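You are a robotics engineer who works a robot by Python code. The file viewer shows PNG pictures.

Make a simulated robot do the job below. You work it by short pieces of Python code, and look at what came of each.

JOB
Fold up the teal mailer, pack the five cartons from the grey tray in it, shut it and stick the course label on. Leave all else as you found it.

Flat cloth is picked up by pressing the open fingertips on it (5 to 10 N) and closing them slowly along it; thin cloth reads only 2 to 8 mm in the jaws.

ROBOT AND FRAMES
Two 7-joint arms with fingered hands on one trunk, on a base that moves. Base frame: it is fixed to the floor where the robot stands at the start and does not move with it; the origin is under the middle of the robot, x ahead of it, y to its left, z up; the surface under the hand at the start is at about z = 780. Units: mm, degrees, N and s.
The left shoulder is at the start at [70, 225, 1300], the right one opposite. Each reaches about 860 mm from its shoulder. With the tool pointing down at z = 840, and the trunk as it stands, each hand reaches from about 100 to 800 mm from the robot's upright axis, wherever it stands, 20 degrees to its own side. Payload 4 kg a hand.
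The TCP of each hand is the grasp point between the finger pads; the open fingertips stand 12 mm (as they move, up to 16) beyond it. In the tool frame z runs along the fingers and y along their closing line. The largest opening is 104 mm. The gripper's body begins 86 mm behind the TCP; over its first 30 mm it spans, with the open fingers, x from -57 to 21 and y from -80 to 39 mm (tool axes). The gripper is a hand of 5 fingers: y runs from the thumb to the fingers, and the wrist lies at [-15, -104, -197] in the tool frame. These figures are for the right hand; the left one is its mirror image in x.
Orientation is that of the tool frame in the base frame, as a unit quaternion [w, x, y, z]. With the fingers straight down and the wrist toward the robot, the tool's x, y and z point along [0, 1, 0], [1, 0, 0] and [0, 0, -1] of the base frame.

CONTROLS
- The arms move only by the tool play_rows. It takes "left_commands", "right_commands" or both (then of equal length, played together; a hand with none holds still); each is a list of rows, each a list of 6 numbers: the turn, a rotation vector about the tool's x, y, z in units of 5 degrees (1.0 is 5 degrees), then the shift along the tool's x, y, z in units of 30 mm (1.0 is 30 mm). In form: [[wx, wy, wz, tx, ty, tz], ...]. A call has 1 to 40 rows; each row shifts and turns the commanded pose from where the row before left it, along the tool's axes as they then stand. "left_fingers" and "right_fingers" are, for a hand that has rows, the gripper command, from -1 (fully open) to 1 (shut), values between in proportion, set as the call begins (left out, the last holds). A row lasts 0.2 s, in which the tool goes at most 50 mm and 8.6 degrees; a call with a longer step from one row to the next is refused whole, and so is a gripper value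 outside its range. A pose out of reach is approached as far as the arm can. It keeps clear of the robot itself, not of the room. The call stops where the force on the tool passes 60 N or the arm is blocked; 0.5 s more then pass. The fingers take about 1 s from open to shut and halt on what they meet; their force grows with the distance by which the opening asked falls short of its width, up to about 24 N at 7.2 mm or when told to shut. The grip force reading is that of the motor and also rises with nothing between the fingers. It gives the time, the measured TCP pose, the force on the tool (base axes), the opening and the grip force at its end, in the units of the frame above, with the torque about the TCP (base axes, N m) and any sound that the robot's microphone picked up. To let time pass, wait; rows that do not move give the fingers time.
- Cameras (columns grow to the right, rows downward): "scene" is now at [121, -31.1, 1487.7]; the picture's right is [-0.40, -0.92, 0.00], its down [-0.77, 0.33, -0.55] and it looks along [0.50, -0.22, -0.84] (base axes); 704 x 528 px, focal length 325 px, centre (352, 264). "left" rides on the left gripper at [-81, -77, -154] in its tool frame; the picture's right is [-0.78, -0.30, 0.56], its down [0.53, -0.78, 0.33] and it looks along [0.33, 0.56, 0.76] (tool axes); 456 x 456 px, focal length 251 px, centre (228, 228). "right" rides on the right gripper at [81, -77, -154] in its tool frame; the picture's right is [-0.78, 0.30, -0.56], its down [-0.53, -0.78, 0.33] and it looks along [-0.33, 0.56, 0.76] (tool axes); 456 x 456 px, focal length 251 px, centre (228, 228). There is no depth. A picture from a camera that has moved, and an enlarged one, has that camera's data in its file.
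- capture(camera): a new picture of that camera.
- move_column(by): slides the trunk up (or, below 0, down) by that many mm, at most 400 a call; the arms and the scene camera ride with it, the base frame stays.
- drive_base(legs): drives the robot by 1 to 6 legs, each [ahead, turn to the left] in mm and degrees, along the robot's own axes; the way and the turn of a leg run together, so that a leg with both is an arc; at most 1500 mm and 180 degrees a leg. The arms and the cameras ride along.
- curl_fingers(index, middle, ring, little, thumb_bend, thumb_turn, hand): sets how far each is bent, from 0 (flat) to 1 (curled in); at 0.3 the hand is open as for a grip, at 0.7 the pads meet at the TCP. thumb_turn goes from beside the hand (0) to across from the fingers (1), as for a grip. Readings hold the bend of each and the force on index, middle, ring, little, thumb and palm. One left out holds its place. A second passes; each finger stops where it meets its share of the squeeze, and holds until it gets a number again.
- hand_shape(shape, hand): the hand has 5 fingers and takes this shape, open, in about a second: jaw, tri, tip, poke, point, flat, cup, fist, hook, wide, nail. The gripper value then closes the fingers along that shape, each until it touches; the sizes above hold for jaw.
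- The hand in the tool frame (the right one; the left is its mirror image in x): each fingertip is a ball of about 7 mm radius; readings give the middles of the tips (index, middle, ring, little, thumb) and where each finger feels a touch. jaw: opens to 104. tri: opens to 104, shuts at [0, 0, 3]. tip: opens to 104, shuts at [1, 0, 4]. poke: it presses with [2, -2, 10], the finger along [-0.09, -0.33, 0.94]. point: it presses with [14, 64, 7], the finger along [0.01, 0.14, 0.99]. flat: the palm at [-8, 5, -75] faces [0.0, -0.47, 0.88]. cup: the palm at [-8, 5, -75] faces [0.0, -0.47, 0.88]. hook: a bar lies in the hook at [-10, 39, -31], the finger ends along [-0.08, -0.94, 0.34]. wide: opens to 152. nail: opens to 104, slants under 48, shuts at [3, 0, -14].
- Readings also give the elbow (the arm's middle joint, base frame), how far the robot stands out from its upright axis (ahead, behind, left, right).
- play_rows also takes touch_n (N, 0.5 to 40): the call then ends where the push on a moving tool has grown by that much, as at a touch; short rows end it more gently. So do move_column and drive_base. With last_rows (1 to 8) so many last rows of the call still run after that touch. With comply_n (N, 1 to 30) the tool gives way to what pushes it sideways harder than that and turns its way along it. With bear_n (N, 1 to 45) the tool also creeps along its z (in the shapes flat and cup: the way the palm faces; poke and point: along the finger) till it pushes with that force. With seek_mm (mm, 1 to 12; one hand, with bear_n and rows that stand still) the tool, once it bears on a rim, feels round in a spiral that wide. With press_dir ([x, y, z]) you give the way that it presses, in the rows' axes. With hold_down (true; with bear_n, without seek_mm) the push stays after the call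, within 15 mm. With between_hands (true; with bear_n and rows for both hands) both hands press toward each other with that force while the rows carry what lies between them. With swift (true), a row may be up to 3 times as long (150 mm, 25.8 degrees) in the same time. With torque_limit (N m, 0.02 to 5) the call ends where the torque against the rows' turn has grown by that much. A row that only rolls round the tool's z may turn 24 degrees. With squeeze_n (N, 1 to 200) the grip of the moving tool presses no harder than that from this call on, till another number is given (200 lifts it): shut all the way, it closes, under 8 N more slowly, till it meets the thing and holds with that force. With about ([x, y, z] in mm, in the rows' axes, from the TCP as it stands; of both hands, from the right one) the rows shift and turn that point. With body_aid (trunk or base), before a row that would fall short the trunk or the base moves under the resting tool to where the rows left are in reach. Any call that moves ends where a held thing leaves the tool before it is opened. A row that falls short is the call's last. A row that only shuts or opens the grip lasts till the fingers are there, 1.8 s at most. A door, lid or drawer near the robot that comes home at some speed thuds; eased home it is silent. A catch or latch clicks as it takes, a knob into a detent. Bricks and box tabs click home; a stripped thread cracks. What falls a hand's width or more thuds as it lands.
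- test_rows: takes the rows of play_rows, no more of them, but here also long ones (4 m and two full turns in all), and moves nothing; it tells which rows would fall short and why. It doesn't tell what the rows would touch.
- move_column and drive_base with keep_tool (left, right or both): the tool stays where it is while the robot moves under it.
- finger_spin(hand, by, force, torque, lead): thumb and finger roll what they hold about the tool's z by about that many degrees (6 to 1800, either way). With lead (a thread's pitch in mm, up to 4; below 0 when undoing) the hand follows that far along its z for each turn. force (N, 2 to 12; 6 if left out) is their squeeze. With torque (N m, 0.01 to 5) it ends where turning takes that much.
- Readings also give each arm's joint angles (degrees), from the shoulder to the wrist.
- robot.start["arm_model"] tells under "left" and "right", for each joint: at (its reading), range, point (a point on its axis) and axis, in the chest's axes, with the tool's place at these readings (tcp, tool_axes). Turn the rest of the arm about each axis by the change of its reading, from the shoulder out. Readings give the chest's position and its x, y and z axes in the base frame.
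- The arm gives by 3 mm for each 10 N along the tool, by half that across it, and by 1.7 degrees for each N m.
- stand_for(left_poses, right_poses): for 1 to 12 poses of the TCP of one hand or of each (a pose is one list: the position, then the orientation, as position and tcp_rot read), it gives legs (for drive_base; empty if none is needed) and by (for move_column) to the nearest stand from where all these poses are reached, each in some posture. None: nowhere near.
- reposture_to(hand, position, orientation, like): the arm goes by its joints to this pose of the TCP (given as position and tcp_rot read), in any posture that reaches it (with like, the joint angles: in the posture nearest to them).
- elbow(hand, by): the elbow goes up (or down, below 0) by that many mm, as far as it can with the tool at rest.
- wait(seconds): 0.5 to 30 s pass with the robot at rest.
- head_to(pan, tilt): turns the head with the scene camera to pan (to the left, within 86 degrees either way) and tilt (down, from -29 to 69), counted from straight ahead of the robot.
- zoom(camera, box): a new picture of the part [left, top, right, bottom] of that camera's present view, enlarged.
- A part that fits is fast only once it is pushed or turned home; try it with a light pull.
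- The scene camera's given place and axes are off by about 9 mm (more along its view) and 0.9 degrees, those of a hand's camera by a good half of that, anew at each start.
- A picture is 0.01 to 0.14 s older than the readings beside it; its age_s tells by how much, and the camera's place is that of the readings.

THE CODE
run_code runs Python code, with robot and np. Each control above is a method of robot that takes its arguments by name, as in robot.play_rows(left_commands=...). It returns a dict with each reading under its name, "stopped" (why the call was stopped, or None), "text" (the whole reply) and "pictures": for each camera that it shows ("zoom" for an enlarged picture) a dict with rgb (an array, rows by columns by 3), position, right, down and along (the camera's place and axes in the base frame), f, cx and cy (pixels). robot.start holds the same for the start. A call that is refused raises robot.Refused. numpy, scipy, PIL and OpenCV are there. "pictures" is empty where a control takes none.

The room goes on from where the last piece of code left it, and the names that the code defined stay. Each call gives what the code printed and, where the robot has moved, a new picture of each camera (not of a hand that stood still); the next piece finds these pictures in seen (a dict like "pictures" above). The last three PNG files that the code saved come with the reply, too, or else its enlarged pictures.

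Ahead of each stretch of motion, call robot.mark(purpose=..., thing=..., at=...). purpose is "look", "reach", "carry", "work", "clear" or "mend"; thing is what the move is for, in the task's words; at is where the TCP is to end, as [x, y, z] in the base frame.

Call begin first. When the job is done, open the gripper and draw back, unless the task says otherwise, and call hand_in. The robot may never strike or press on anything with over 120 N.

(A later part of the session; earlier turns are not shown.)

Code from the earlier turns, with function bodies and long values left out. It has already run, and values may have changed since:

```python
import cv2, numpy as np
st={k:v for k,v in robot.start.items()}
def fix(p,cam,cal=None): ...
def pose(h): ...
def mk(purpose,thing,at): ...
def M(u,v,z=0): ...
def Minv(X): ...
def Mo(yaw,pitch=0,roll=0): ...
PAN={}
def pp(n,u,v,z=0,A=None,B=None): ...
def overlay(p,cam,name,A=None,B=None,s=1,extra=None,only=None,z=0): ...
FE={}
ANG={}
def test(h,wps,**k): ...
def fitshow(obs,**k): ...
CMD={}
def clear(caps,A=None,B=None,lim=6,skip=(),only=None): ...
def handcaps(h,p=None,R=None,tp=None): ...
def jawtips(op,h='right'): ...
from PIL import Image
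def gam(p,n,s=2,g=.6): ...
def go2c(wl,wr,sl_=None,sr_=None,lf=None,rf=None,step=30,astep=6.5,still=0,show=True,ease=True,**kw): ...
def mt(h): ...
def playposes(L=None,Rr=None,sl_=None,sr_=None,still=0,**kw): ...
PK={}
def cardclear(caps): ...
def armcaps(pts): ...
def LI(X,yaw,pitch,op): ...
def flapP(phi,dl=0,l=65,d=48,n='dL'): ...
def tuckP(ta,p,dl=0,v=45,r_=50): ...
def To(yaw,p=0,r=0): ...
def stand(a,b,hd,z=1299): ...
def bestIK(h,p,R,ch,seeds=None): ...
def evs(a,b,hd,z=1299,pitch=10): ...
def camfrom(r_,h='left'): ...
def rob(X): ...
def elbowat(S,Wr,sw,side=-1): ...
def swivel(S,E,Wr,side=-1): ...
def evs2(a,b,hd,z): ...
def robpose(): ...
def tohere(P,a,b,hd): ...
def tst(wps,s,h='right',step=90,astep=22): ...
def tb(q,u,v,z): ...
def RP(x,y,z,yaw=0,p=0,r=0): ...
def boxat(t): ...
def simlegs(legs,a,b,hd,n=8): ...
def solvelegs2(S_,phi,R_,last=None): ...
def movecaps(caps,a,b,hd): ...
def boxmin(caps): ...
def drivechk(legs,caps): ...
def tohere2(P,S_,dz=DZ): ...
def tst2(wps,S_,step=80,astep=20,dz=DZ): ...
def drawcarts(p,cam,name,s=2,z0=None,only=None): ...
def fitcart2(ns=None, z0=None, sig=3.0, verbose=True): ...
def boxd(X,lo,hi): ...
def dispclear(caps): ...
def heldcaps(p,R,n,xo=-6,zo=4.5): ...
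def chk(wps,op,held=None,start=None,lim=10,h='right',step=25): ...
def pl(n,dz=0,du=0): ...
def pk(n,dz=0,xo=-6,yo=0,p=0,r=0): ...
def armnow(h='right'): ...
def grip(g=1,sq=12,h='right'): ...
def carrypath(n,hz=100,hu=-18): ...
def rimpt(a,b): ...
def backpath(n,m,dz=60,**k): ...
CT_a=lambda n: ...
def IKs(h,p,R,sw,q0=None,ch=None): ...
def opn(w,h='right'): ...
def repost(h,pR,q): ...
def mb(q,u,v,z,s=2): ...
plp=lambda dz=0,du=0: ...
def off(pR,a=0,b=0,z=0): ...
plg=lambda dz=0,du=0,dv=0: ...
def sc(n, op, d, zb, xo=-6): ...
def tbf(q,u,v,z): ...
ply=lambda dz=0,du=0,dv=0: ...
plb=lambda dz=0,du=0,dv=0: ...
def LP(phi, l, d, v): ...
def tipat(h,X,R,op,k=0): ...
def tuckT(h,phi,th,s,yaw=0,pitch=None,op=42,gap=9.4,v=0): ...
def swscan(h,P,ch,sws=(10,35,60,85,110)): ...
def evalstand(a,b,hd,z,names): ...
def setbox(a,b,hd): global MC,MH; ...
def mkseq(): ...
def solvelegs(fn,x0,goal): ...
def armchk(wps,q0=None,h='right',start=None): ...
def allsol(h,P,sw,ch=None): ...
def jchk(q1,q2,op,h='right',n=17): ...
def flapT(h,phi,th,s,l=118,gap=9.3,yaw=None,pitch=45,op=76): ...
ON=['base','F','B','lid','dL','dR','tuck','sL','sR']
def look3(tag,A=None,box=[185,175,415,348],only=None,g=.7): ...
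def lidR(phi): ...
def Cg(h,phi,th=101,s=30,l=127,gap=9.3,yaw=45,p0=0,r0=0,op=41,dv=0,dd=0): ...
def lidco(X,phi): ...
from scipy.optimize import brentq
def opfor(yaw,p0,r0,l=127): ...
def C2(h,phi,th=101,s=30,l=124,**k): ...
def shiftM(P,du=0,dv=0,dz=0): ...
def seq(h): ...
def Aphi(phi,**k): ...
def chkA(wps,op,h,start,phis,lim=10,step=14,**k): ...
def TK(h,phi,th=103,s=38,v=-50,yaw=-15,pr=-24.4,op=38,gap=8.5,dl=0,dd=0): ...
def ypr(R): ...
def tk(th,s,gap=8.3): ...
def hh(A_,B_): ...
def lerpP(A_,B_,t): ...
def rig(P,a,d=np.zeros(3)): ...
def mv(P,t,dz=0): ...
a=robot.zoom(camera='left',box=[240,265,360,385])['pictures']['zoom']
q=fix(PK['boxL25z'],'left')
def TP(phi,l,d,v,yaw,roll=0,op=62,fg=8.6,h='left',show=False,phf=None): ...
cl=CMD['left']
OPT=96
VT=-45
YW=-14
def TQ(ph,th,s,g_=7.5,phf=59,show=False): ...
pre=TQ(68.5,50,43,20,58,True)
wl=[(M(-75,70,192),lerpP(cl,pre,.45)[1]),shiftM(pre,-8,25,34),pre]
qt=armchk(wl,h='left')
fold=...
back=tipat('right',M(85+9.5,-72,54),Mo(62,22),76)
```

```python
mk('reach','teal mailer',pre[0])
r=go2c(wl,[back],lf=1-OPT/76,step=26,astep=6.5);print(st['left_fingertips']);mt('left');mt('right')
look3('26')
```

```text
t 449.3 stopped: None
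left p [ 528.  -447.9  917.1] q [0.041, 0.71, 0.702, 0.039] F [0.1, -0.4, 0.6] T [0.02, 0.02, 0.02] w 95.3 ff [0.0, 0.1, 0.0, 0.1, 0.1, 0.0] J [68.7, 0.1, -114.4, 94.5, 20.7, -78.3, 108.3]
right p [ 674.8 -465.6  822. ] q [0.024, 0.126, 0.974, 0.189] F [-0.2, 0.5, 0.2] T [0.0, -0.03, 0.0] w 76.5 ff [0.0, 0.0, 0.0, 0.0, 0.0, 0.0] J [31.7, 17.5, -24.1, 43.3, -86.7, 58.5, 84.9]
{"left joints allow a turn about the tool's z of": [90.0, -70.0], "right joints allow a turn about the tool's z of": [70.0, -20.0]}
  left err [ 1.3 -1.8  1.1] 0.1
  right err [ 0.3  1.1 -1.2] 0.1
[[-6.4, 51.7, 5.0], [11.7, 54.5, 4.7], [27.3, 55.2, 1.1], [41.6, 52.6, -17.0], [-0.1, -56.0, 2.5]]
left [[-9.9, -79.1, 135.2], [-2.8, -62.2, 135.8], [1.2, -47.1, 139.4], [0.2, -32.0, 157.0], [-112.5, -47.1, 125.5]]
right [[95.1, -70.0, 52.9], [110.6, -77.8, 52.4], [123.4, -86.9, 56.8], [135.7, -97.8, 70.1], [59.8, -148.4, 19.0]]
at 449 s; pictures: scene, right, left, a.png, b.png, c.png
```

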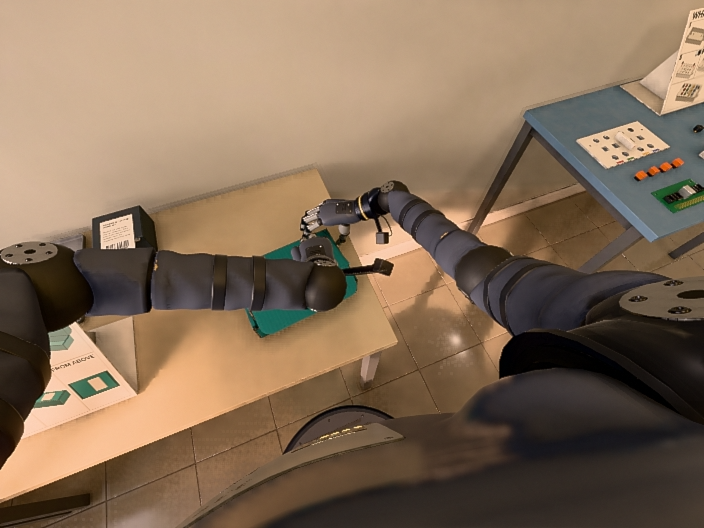

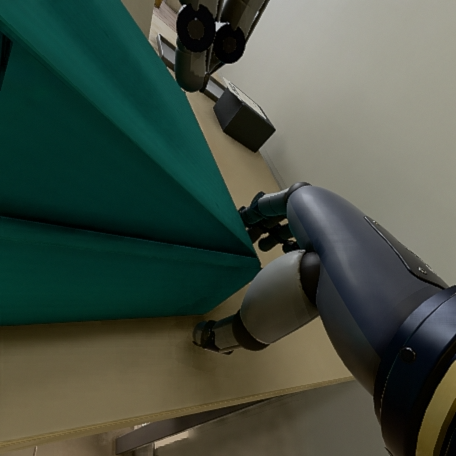

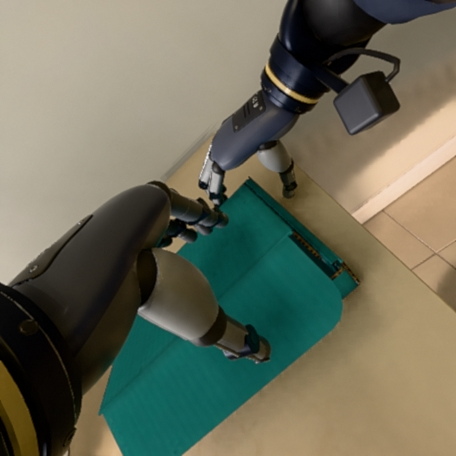

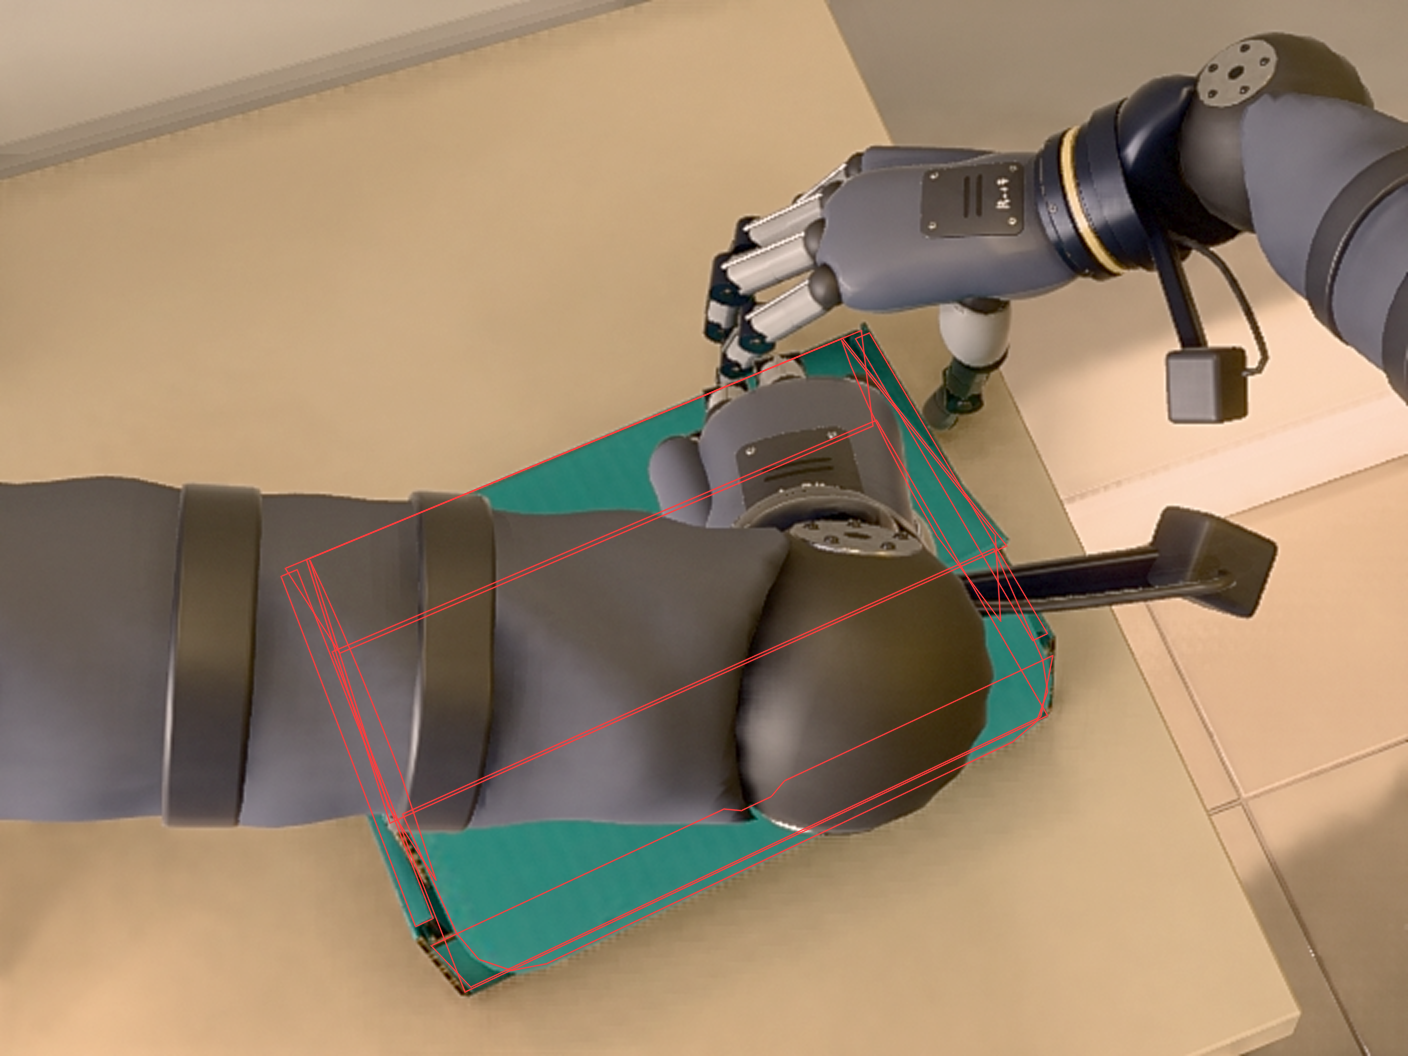

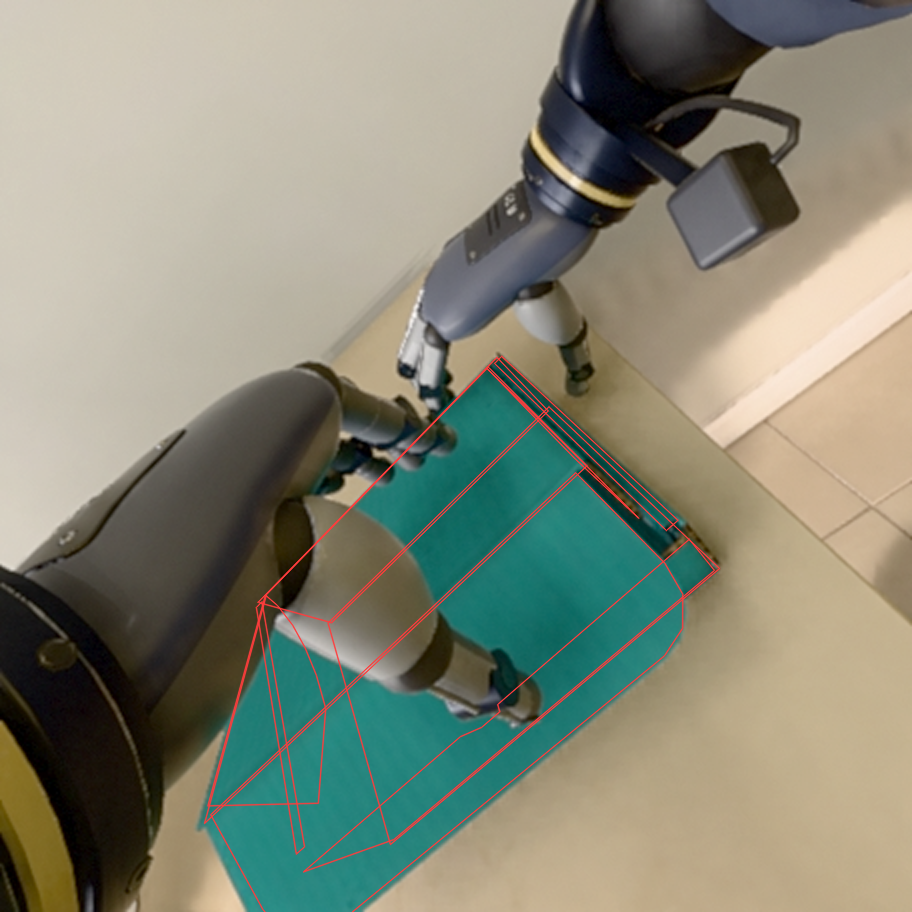

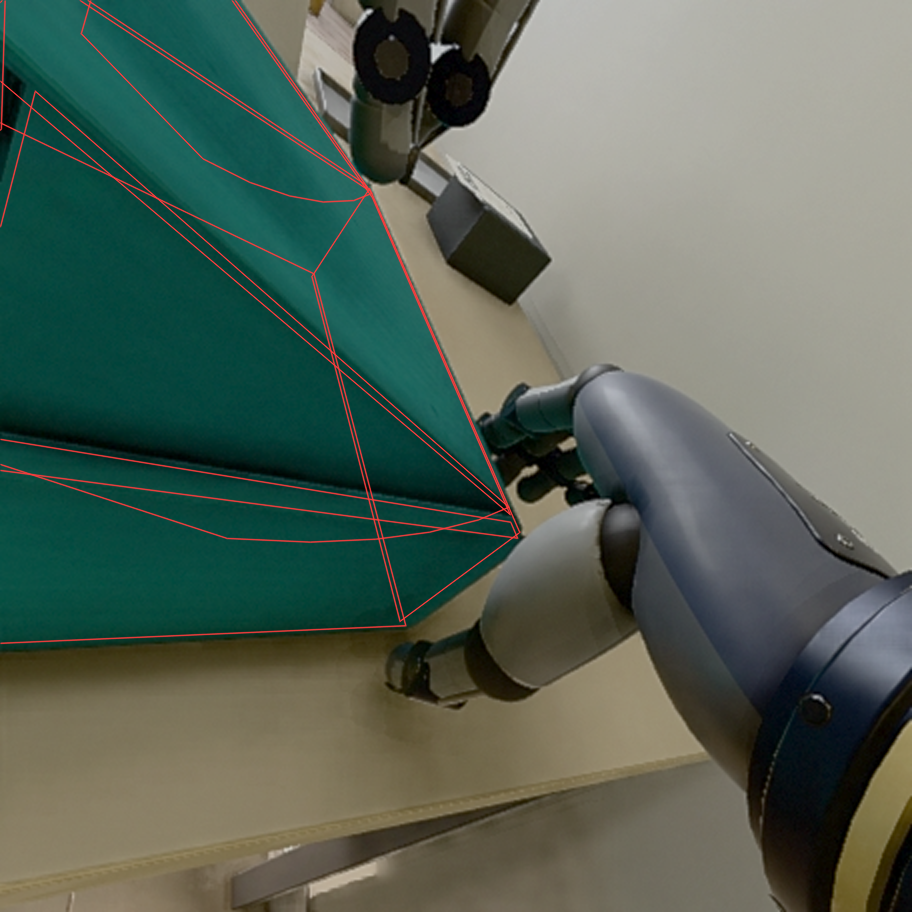

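```python
mk('work','teal mailer',fold[-1][0])
r=playposes(fold,None,still=1,touch_n=12);print(r.get('left_touch'),r.get('right_touch'),r.get('left_mean force'),st['right_finger forces']);mt('left')
look3('27',Aphi(61.5,tuck=89))
```

```text
left p [554.8, -441.2, 900.6] F [-3.2, -0.7, 0.8] T [-0.02, 0.08, 0.0] w 92.4 ff [0.0, 0.0, 0.0, 0.0, 2.9, 0.1] J [  66.    1. -110.   87.   24.  -72.  100.] err [ 0.1 -1.6  0.5] 0.3
t 451.8 stopped None heard None
[None, None, None, None, [0.9, -51.8, 6.6]] [[12.3, 45.1, -14.0], None, None, None, None] None [2.3, 0.0, 0.0, 0.0, 0.1, 0.1]
left [[18.8, -78.5, 115.5], [24.7, -61.8, 115.4], [29.0, -46.8, 119.0], [29.2, -32.0, 136.9], [-84.8, -46.8, 113.1]]
at 452 s; pictures: scene, left, a.png, b.png, c.png
```

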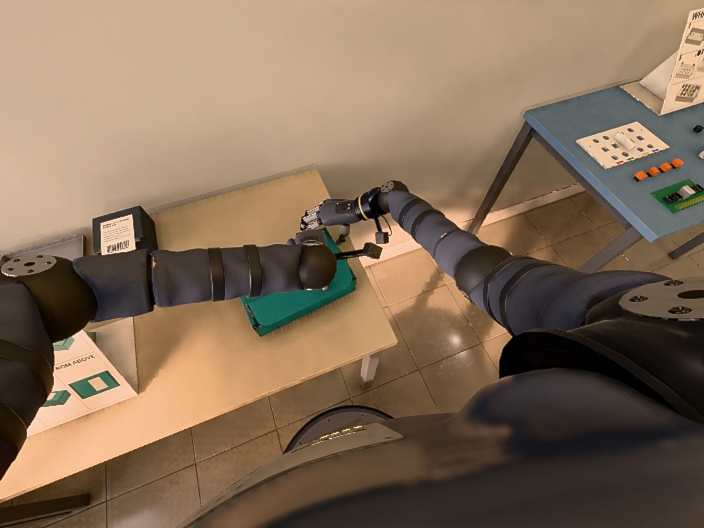

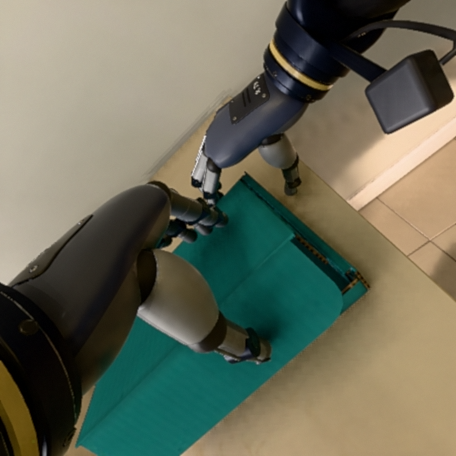

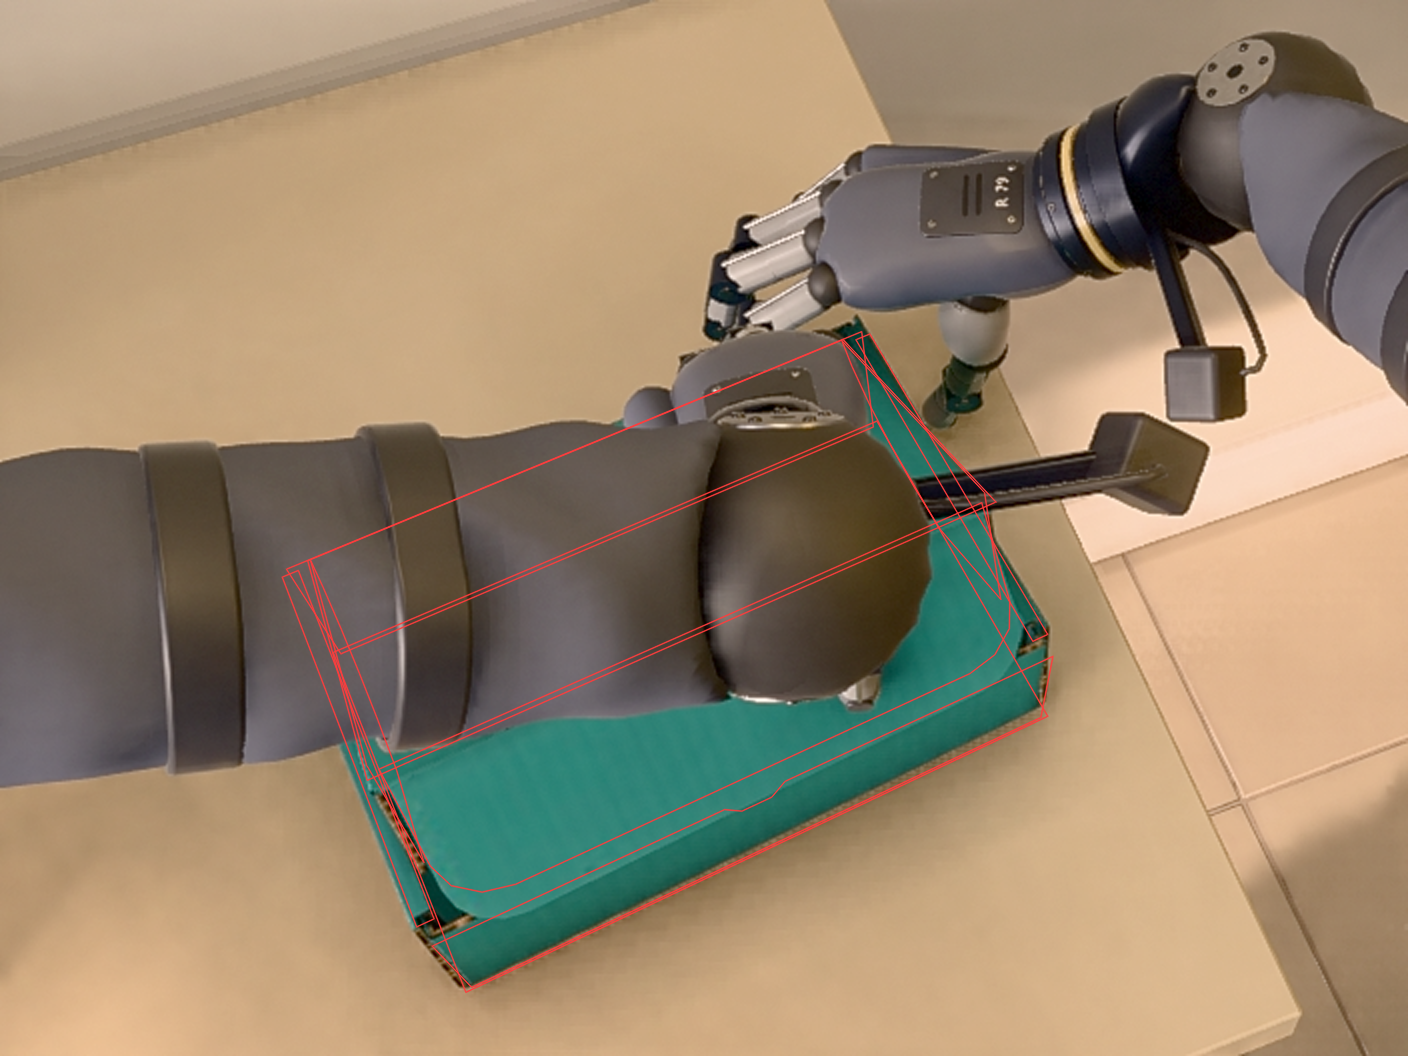

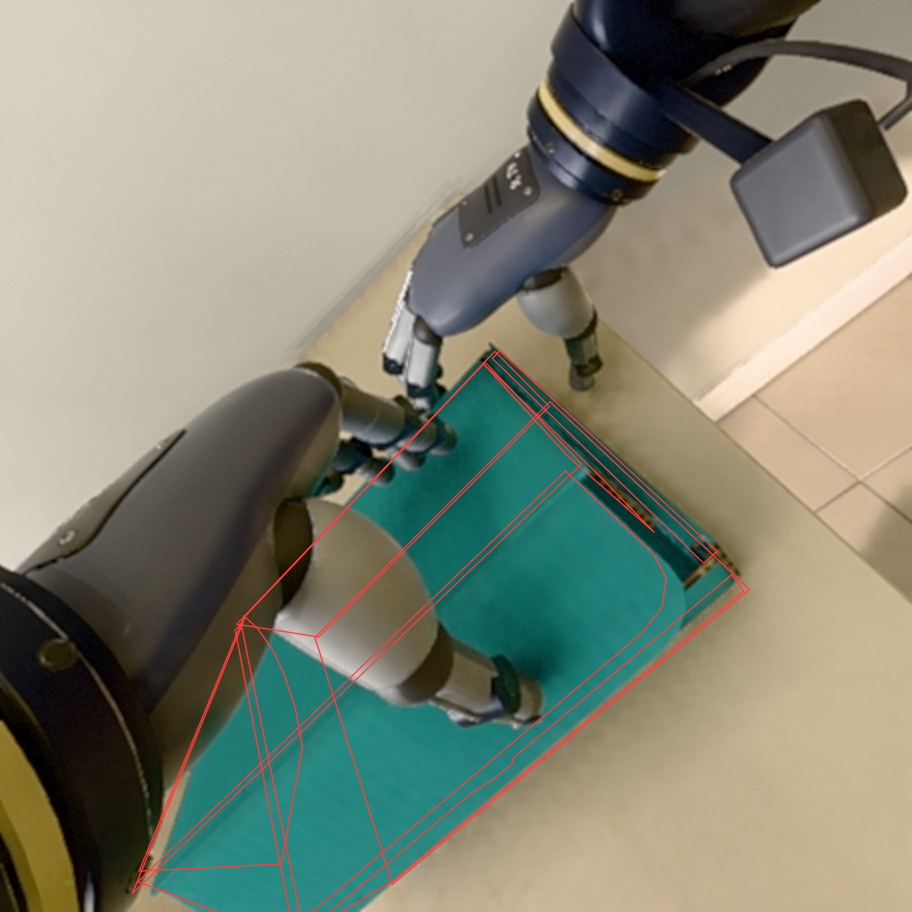

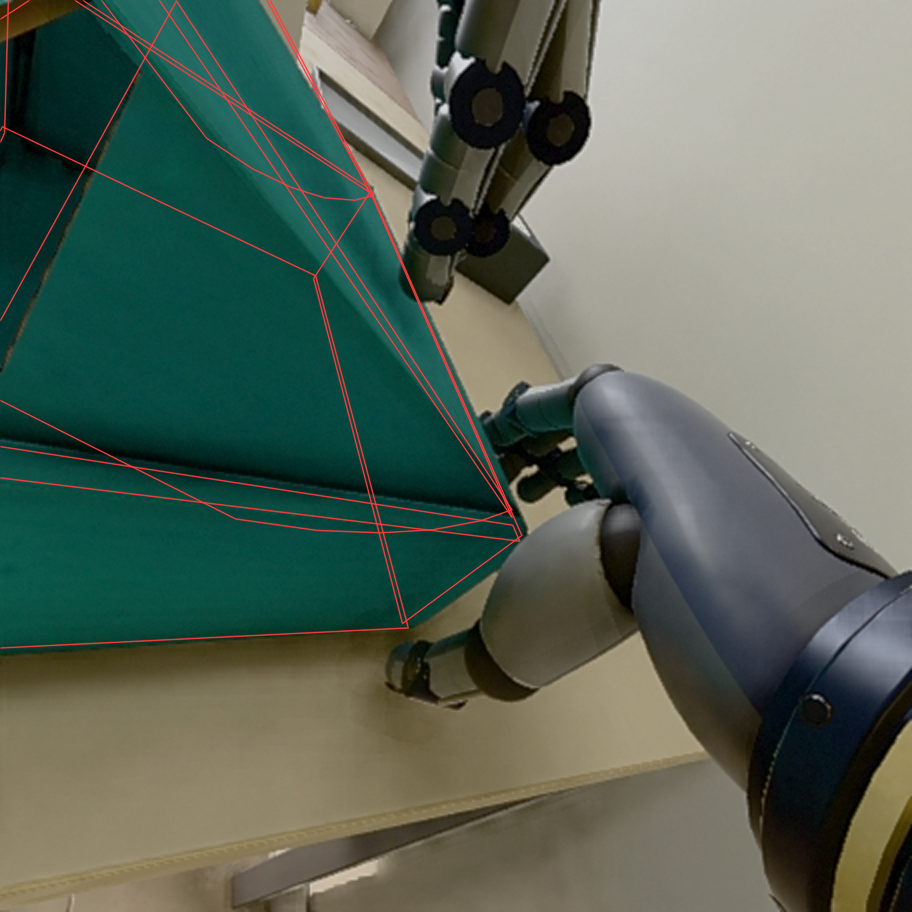

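```python
print(ON)
look3('28',Aphi(64.5,tuck=82))
```

```text
['base', 'F', 'B', 'lid', 'dL', 'dR', 'tuck', 'sL', 'sR']
at 452 s; pictures: a.png, b.png, c.png
```

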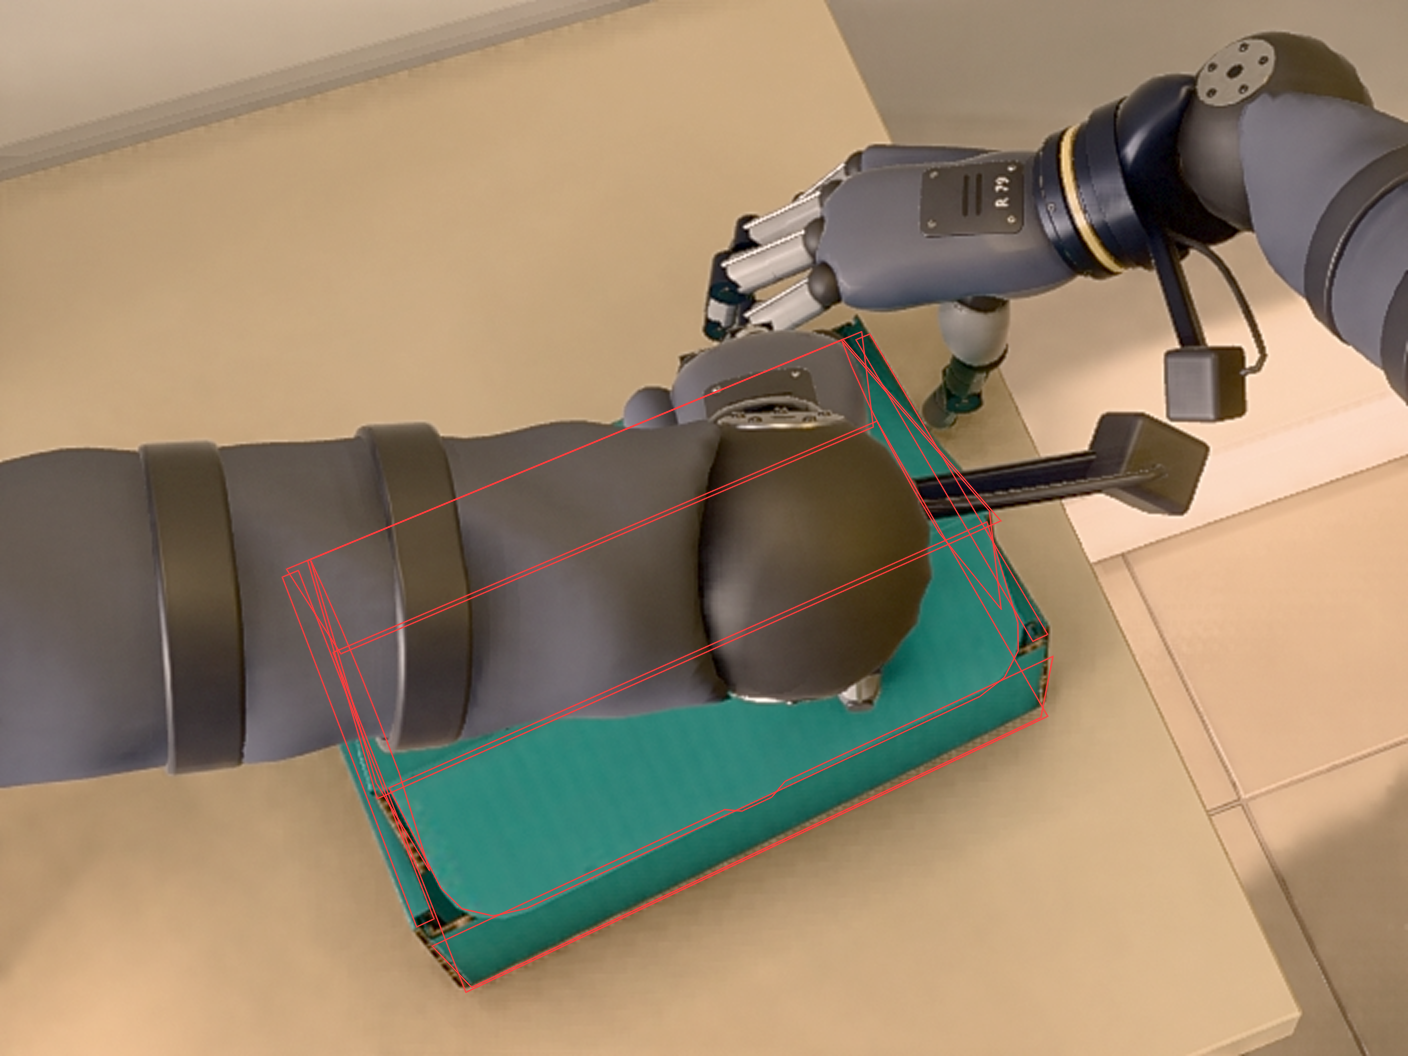

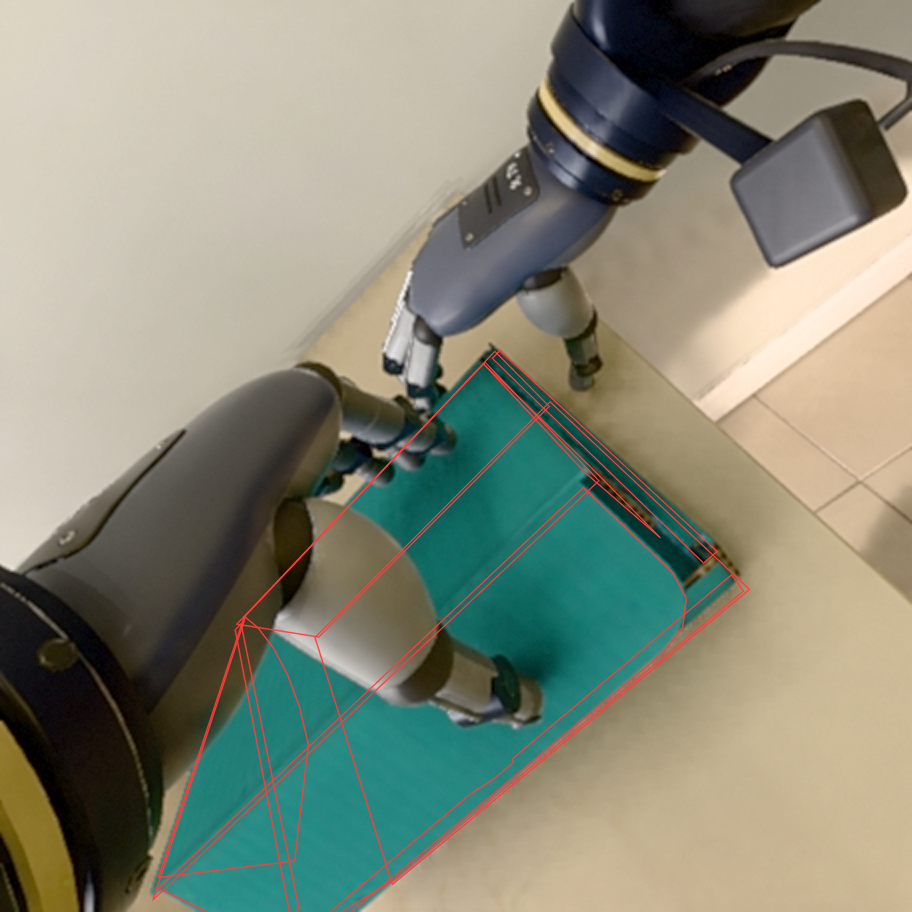

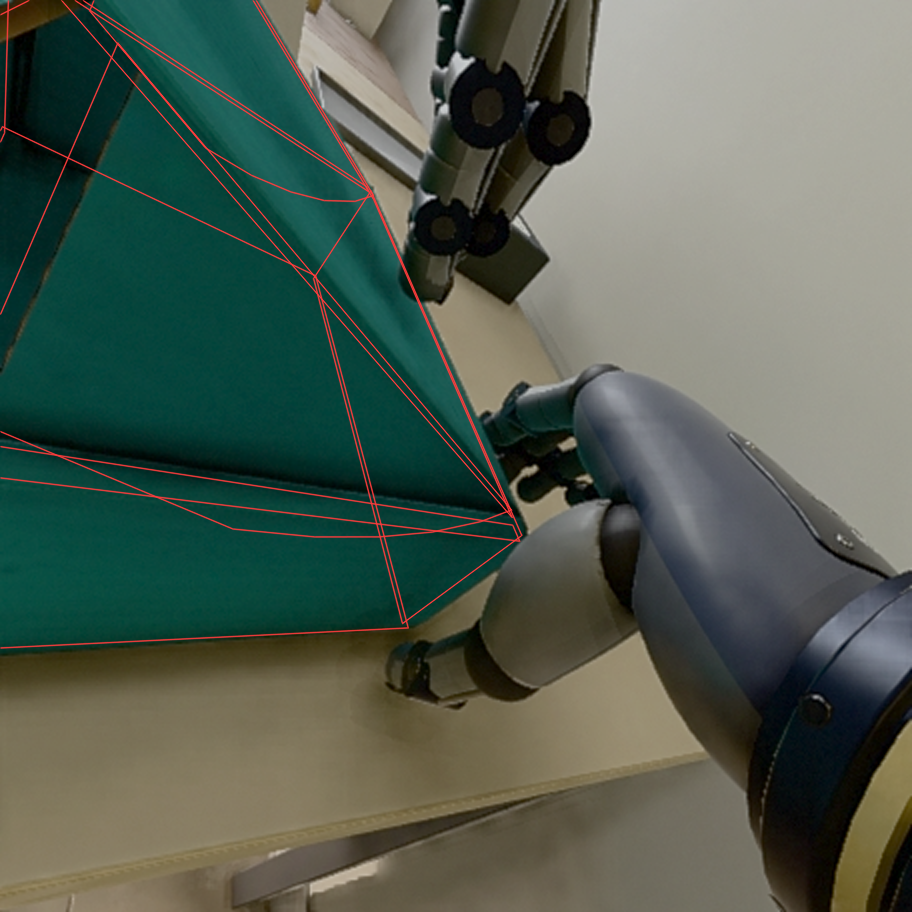

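```python
print(FE)
print(PAN['tuck'][3])
def crop(p,box,s,name,g=.7):
    im=(255*(p['rgb']/255.)**g).astype(np.uint8)
    x0,y0,x1,y1=box
    Image.fromarray(cv2.resize(im[y0:y1,x0:x1],None,fx=s,fy=s,interpolation=cv2.INTER_CUBIC)).save(name)
z1=robot.zoom(camera='scene',box=[232,285,312,345])['pictures']['zoom'];PK['z28a']=z1
z2=robot.zoom(camera='scene',box=[300,245,380,305])['pictures']['zoom'];PK['z28b']=z2
z3=robot.zoom(camera='left',box=[260,215,400,355])['pictures']['zoom'];PK['z28c']=z3
for p,n in((z1,'a.png'),(z2,'b.png'),(z3,'c.png')): print(p['rgb'].shape);crop(p,[0,0,2000,2000],2,n)
```

```text
{'LFslot_far': ('base', -26.6, 119.1), 'LFslot_near': ('base', -60, 119.1), 'LBslot_far': ('base', 60, 119.1), 'LBslot_near': ('base', 26.6, 119.1), 'Linner_far': ('iL', 75.5, 272.3), 'Linner_near': ('iL', -75.5, 272.3), 'LFear1': ('eFL', -134.3, 199.5), 'LFear2': ('eFL', -147, 175), 'LBear1': ('eBL', 134.3, 199.5), 'LBear2': ('eBL', 147, 175), 'LFear0': ('eFL', -88, 199.5), 'LBear0': ('eBL', 88, 199.5), 'FwallL': ('F', -152, 123), 'BwallL': ('B', 152, 123), 'notchL': ('F', -152, 12), 'lidL': ('lid', 311.5, 114.7), 'lid0L': ('lid', 152, 114.7), 'Lflap1': ('dL', 283, 176), 'Lflap2': ('dL', 222, 176), 'Louter_near': ('oL', -83, 197.3), 'Louter_far': ('oL', 83, 197.3), 'baseFL': ('base', -81.5, 123), 'baseBL': ('base', 81.5, 123), 'tuckL': ('tuck', 355, 110), 'RFslot_far': ('base', -26.6, -119.1), 'RFslot_near': ('base', -60, -119.1), 'RBslot_far': ('base', 60, -119.1), 'RBslot_near': ('base', 26.6, -119.1), 'Rinner_far': ('iR', 75.5, -272.3), 'Rinner_near': ('iR', -75.5, -272.3), 'RFear1': ('eFR', -134.3, -199.5), 'RFear2': ('eFR', -147, -175), 'RBear1': ('eBR', 134.3, -199.5), 'RBear2': ('eBR', 147, -175), 'RFear0': ('eFR', -88, -199.5), 'RBear0': ('eBR', 88, -199.5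), 'FwallR': ('F', -152, -123), 'BwallR': ('B', 152, -123), 'notchR': ('F', -152, -12), 'lidR': ('lid', 311.5, -114.7), 'lid0R': ('lid', 152, -114.7), 'Rflap1': ('dR', 283, -176), 'Rflap2': ('dR', 222, -176), 'Router_near': ('oR', -83, -197.3), 'Router_far': ('oR', 83, -197.3), 'baseFR': ('base', -81.5, -123), 'baseBR': ('base', 81.5, -123), 'tuckR': ('tuck', 355, -110), 'tuckR2': ('tuck', 377, -88), 'tuckL2': ('tuck', 377, 88)}
[(311.5, -110), (355, -110), (366, -107), (374, -99), (377, -88), (377, 88), (374, 99), (366, 107), (355, 110), (311.5, 110)]
(528, 704, 3)
(528, 704, 3)
(456, 456, 3)
at 452 s; pictures: a.png, b.png, c.png
```

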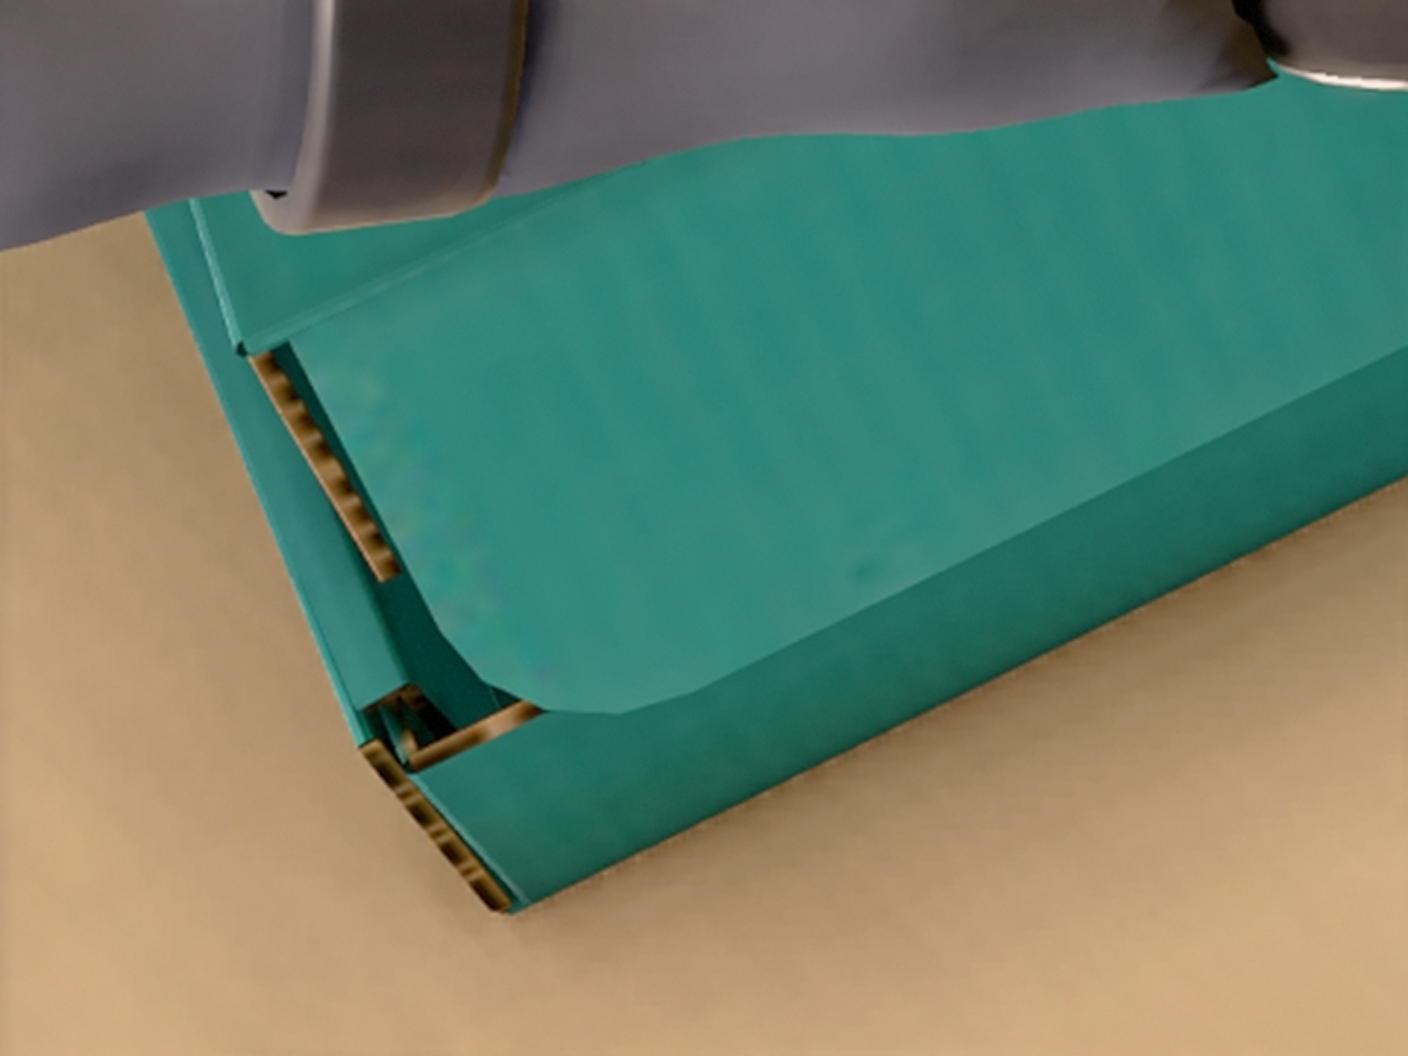

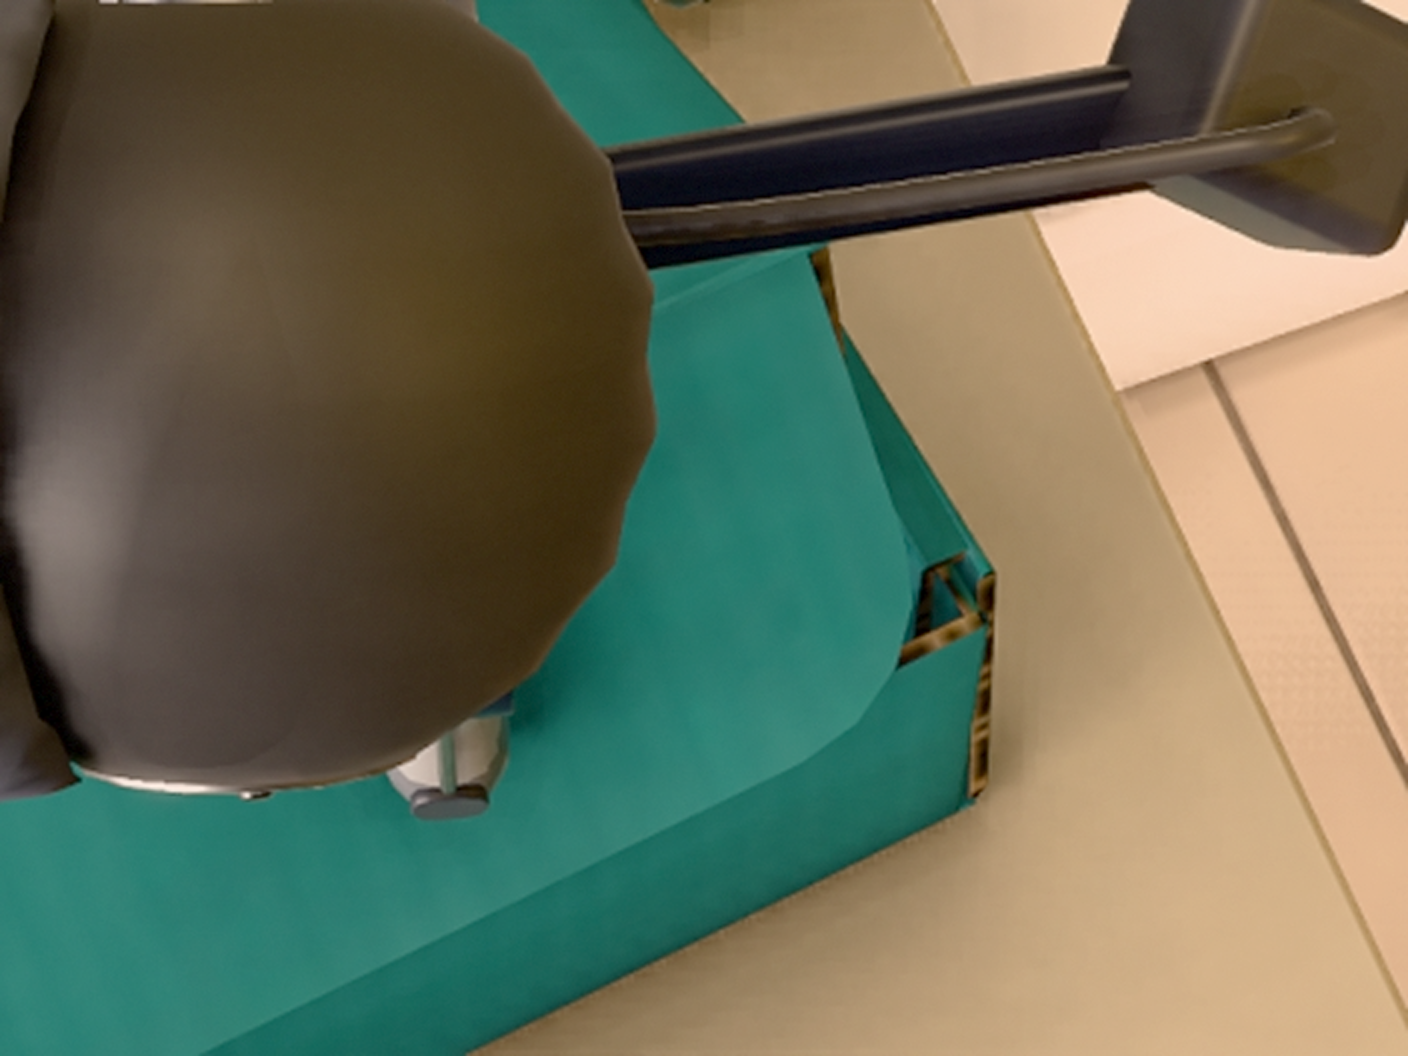

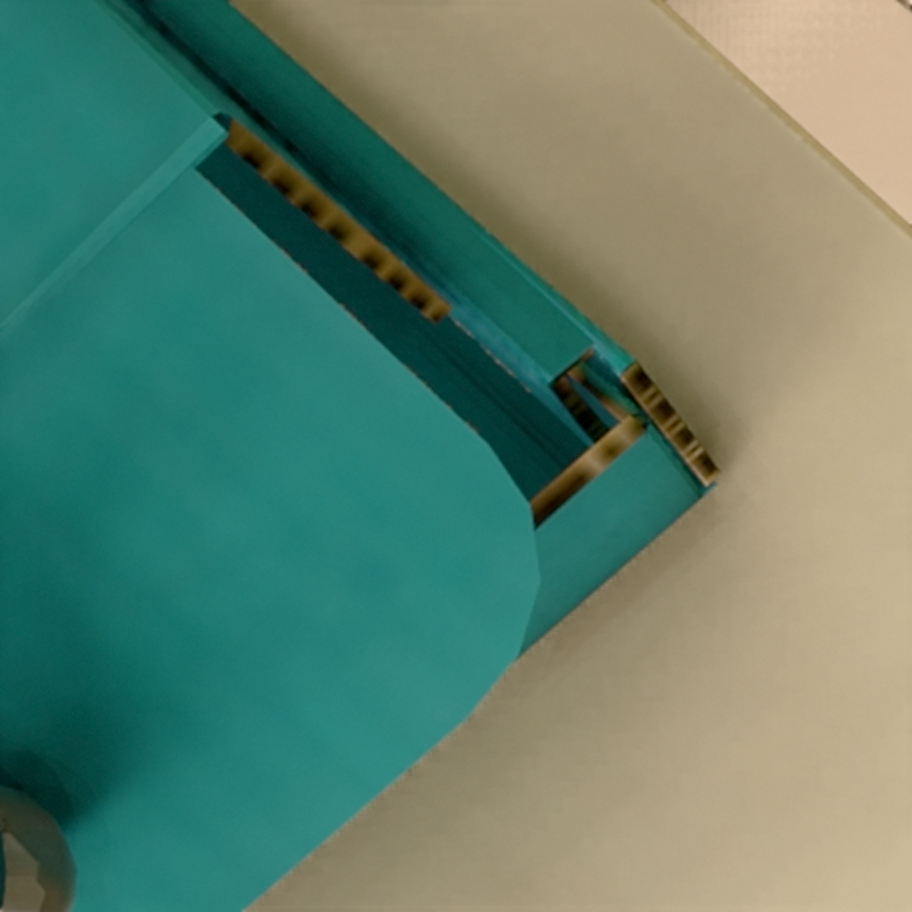

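```python
ANG['lid']=64.5-ANG['B']+90;ANG['tuck']=82
tL=('tuck',377,82,-1.5);tR=('tuck',377,-82,-1.5)
obs=[(PK['z28a'],'scene',{'baseFL':(513,912),('F',-152,120,-1.5):(412,770),'lidL':(243,352),tL:(693,692)},2),
(PK['z28b'],'scene',{'baseFR':(975,803),('F',-152,-120,-1.5):(983,628),'lidR':(830,246),tR:(785,768)},2),
(PK['z28c'],'left',{'baseFR':(714,485),('F',-152,-120,-1.5):(648,425),'lidR':(225,125),tR:(468,718)},2)]
fitshow(obs,free=['lid','tuck','F'])
print('phi',ANG['lid']+ANG['B']-90)
print(Minv(pp('tuck',377,0,0)),Minv(pp('F',-152,0,0)),Minv(pp('lid',311.5,0,0)))
print(mt('left'))
```

```text
c [ 574.5 -375.4] h 14.63 z/tilt [782.8  -0.    0. ] {'lid': np.float64(65.9), 'tuck': np.float64(80.2), 'F': np.float64(84.8)}
{'baseFL': (6.3, -1.1), "('F', -152, 120, -1.5)": (8.8, -0.1), 'lidL': (5.8, 1.7), "('tuck', 377, 82, -1.5)": (12.9, -6.4), 'lidR': (4.8, -4.0), "('tuck', 377, -82, -1.5)": (-17.8, 4.2), "('F', -152, -120, -1.5)": (-1.9, 4.1)}
moved [3.2 0.3 0. ] 1.32
phi 64.74069023232516
[-97.9   0.   82.9] [-86.6   0.   69. ] [-61.9   0.  136.1]
left [[13.8, -78.3, 115.5], [20.2, -61.8, 115.4], [24.8, -46.9, 119.0], [25.3, -32.1, 136.9], [-89.0, -44.2, 113.1]]
None
at 452 s; pictures: none, as the robot has not moved
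```

```python
ph0=ANG['lid']+ANG['B']-90
pL,RL=pose('left');tp=np.array(st['left_fingertips'])
Xth=pL+RL@tp[4];lc=lidco(Xth,ph0);print('thumb lidco',lc)
t=np.radians(ANG['tuck']);print('s',(lc[0]-159.5)*np.cos(t)+lc[1]*np.sin(t),'gap',(lc[0]-159.5)*np.sin(t)-lc[1]*np.cos(t))
print('tips now',tp,'model',jawtips(96,'left'))
print('cmd',Minv(CMD['left'][0]),ypr(CMD['left'][1]),'meas',Minv(pL),ypr(RL))
for a in [(64,84,41),(63.5,94,41),(63,104,41),(66,104,41),(69,102,41),(72,100,41)]:
    P=TQ(*a,phf=min(a[0]-2,a[0]) ,show=True);print(a,Minv(P[0]).round(1),'tip',Minv(pp('tuck',377,0,0,Aphi(a[0],tuck=a[1]))).round(1))
print(mt('right'))
print({k:st[k] for k in st if 'force' in k or 'touch' in k})
```

```text
thumb lidco [174.2  33.7 -44.2]
s 35.67836741780297 gap 8.729454794010806
tips now [[ -5.9  52.7   4.6]
 [ 11.7  54.5   4.7]
 [ 27.3  55.2   1.1]
 [ 41.6  52.6 -17. ]
 [ -0.1 -55.4   2.3]] model [[ -5.6  54.5   3.3]
 [ 11.3  55.3   4. ]
 [ 27.6  55.3   0. ]
 [ 43.2  53.4 -18.5]
 [ -0.  -55.4   2.3]]
cmd [-35.3 -57.1 117.3] (np.float64(-15.3), np.float64(2.7), np.float64(0.0)) meas [-35.6 -58.7 117.8] (np.float64(-15.3), np.float64(2.5), np.float64(-0.2))
4 [-88. -45. 108.] [[80.0, -9.0, -77.0], [75.0, -10.0, -61.0], [74.0, -16.0, -45.0]]
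(64, 84, 41) [-34.9 -58.4 114. ] tip [-94.    0.   82.9]
4 [-82. -45. 105.] [[73.0, -9.0, -77.0], [69.0, -10.0, -61.0], [67.0, -16.0, -45.0]]
(63.5, 94, 41) [-28.9 -58.3 111.3] tip [-83.7   0.   79.3]
3 [-76. -45. 103.] [[66.0, -9.0, -77.0], [61.0, -10.0, -61.0], [60.0, -16.0, -45.0]]
(63, 104, 41) [-22.1 -58.4 108.8] tip [-72.6   0.   77.5]
6 [-77. -45.  95.] [[66.0, -9.0, -77.0], [61.0, -10.0, -61.0], [60.0, -15.0, -45.0]]
(66, 104, 41) [-24.  -58.3 103.2] tip [-72.9   0.   69.3]
9 [-80. -45.  87.] [[67.0, -9.0, -77.0], [63.0, -10.0, -61.0], [61.0, -15.0, -45.0]]
(69, 102, 41) [-27.  -58.2  98. ] tip [-74.9   0.   61.4]
12 [-82. -45.  79.] [[69.0, -9.0, -77.0], [64.0, -10.0, -60.0], [62.0, -15.0, -44.0]]
(72, 100, 41) [-29.7 -58.   92.6] tip [-76.6   0.   53.4]
right [[91.8, -70.6, 53.3], [107.2, -78.9, 52.8], [119.7, -88.4, 57.3], [131.6, -99.6, 70.6], [54.3, -148.0, 19.4]]
None
{'left_wrist_force': [-3.2, -0.7, 0.8], 'left_grasp_force': 0.1, 'left_finger forces': [0.0, 0.0, 0.0, 0.0, 2.9, 0.1], 'right_wrist_force': [2.8, 0.4, 0.5], 'right_grasp_force': 0.0, 'right_finger forces': [2.3, 0.0, 0.0, 0.0, 0.1, 0.1], 'left_touch': [None, None, None, None, [0.9, -51.8, 6.6]], 'right_touch': [[12.3, 45.1, -14.0], None, None, None, None], 'left_mean force': [-8.46, 11.21, 3.18], 'right_mean force': [9.03, -13.26, 3.86]}
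at 452 s; pictures: none, as the robot has not moved
```

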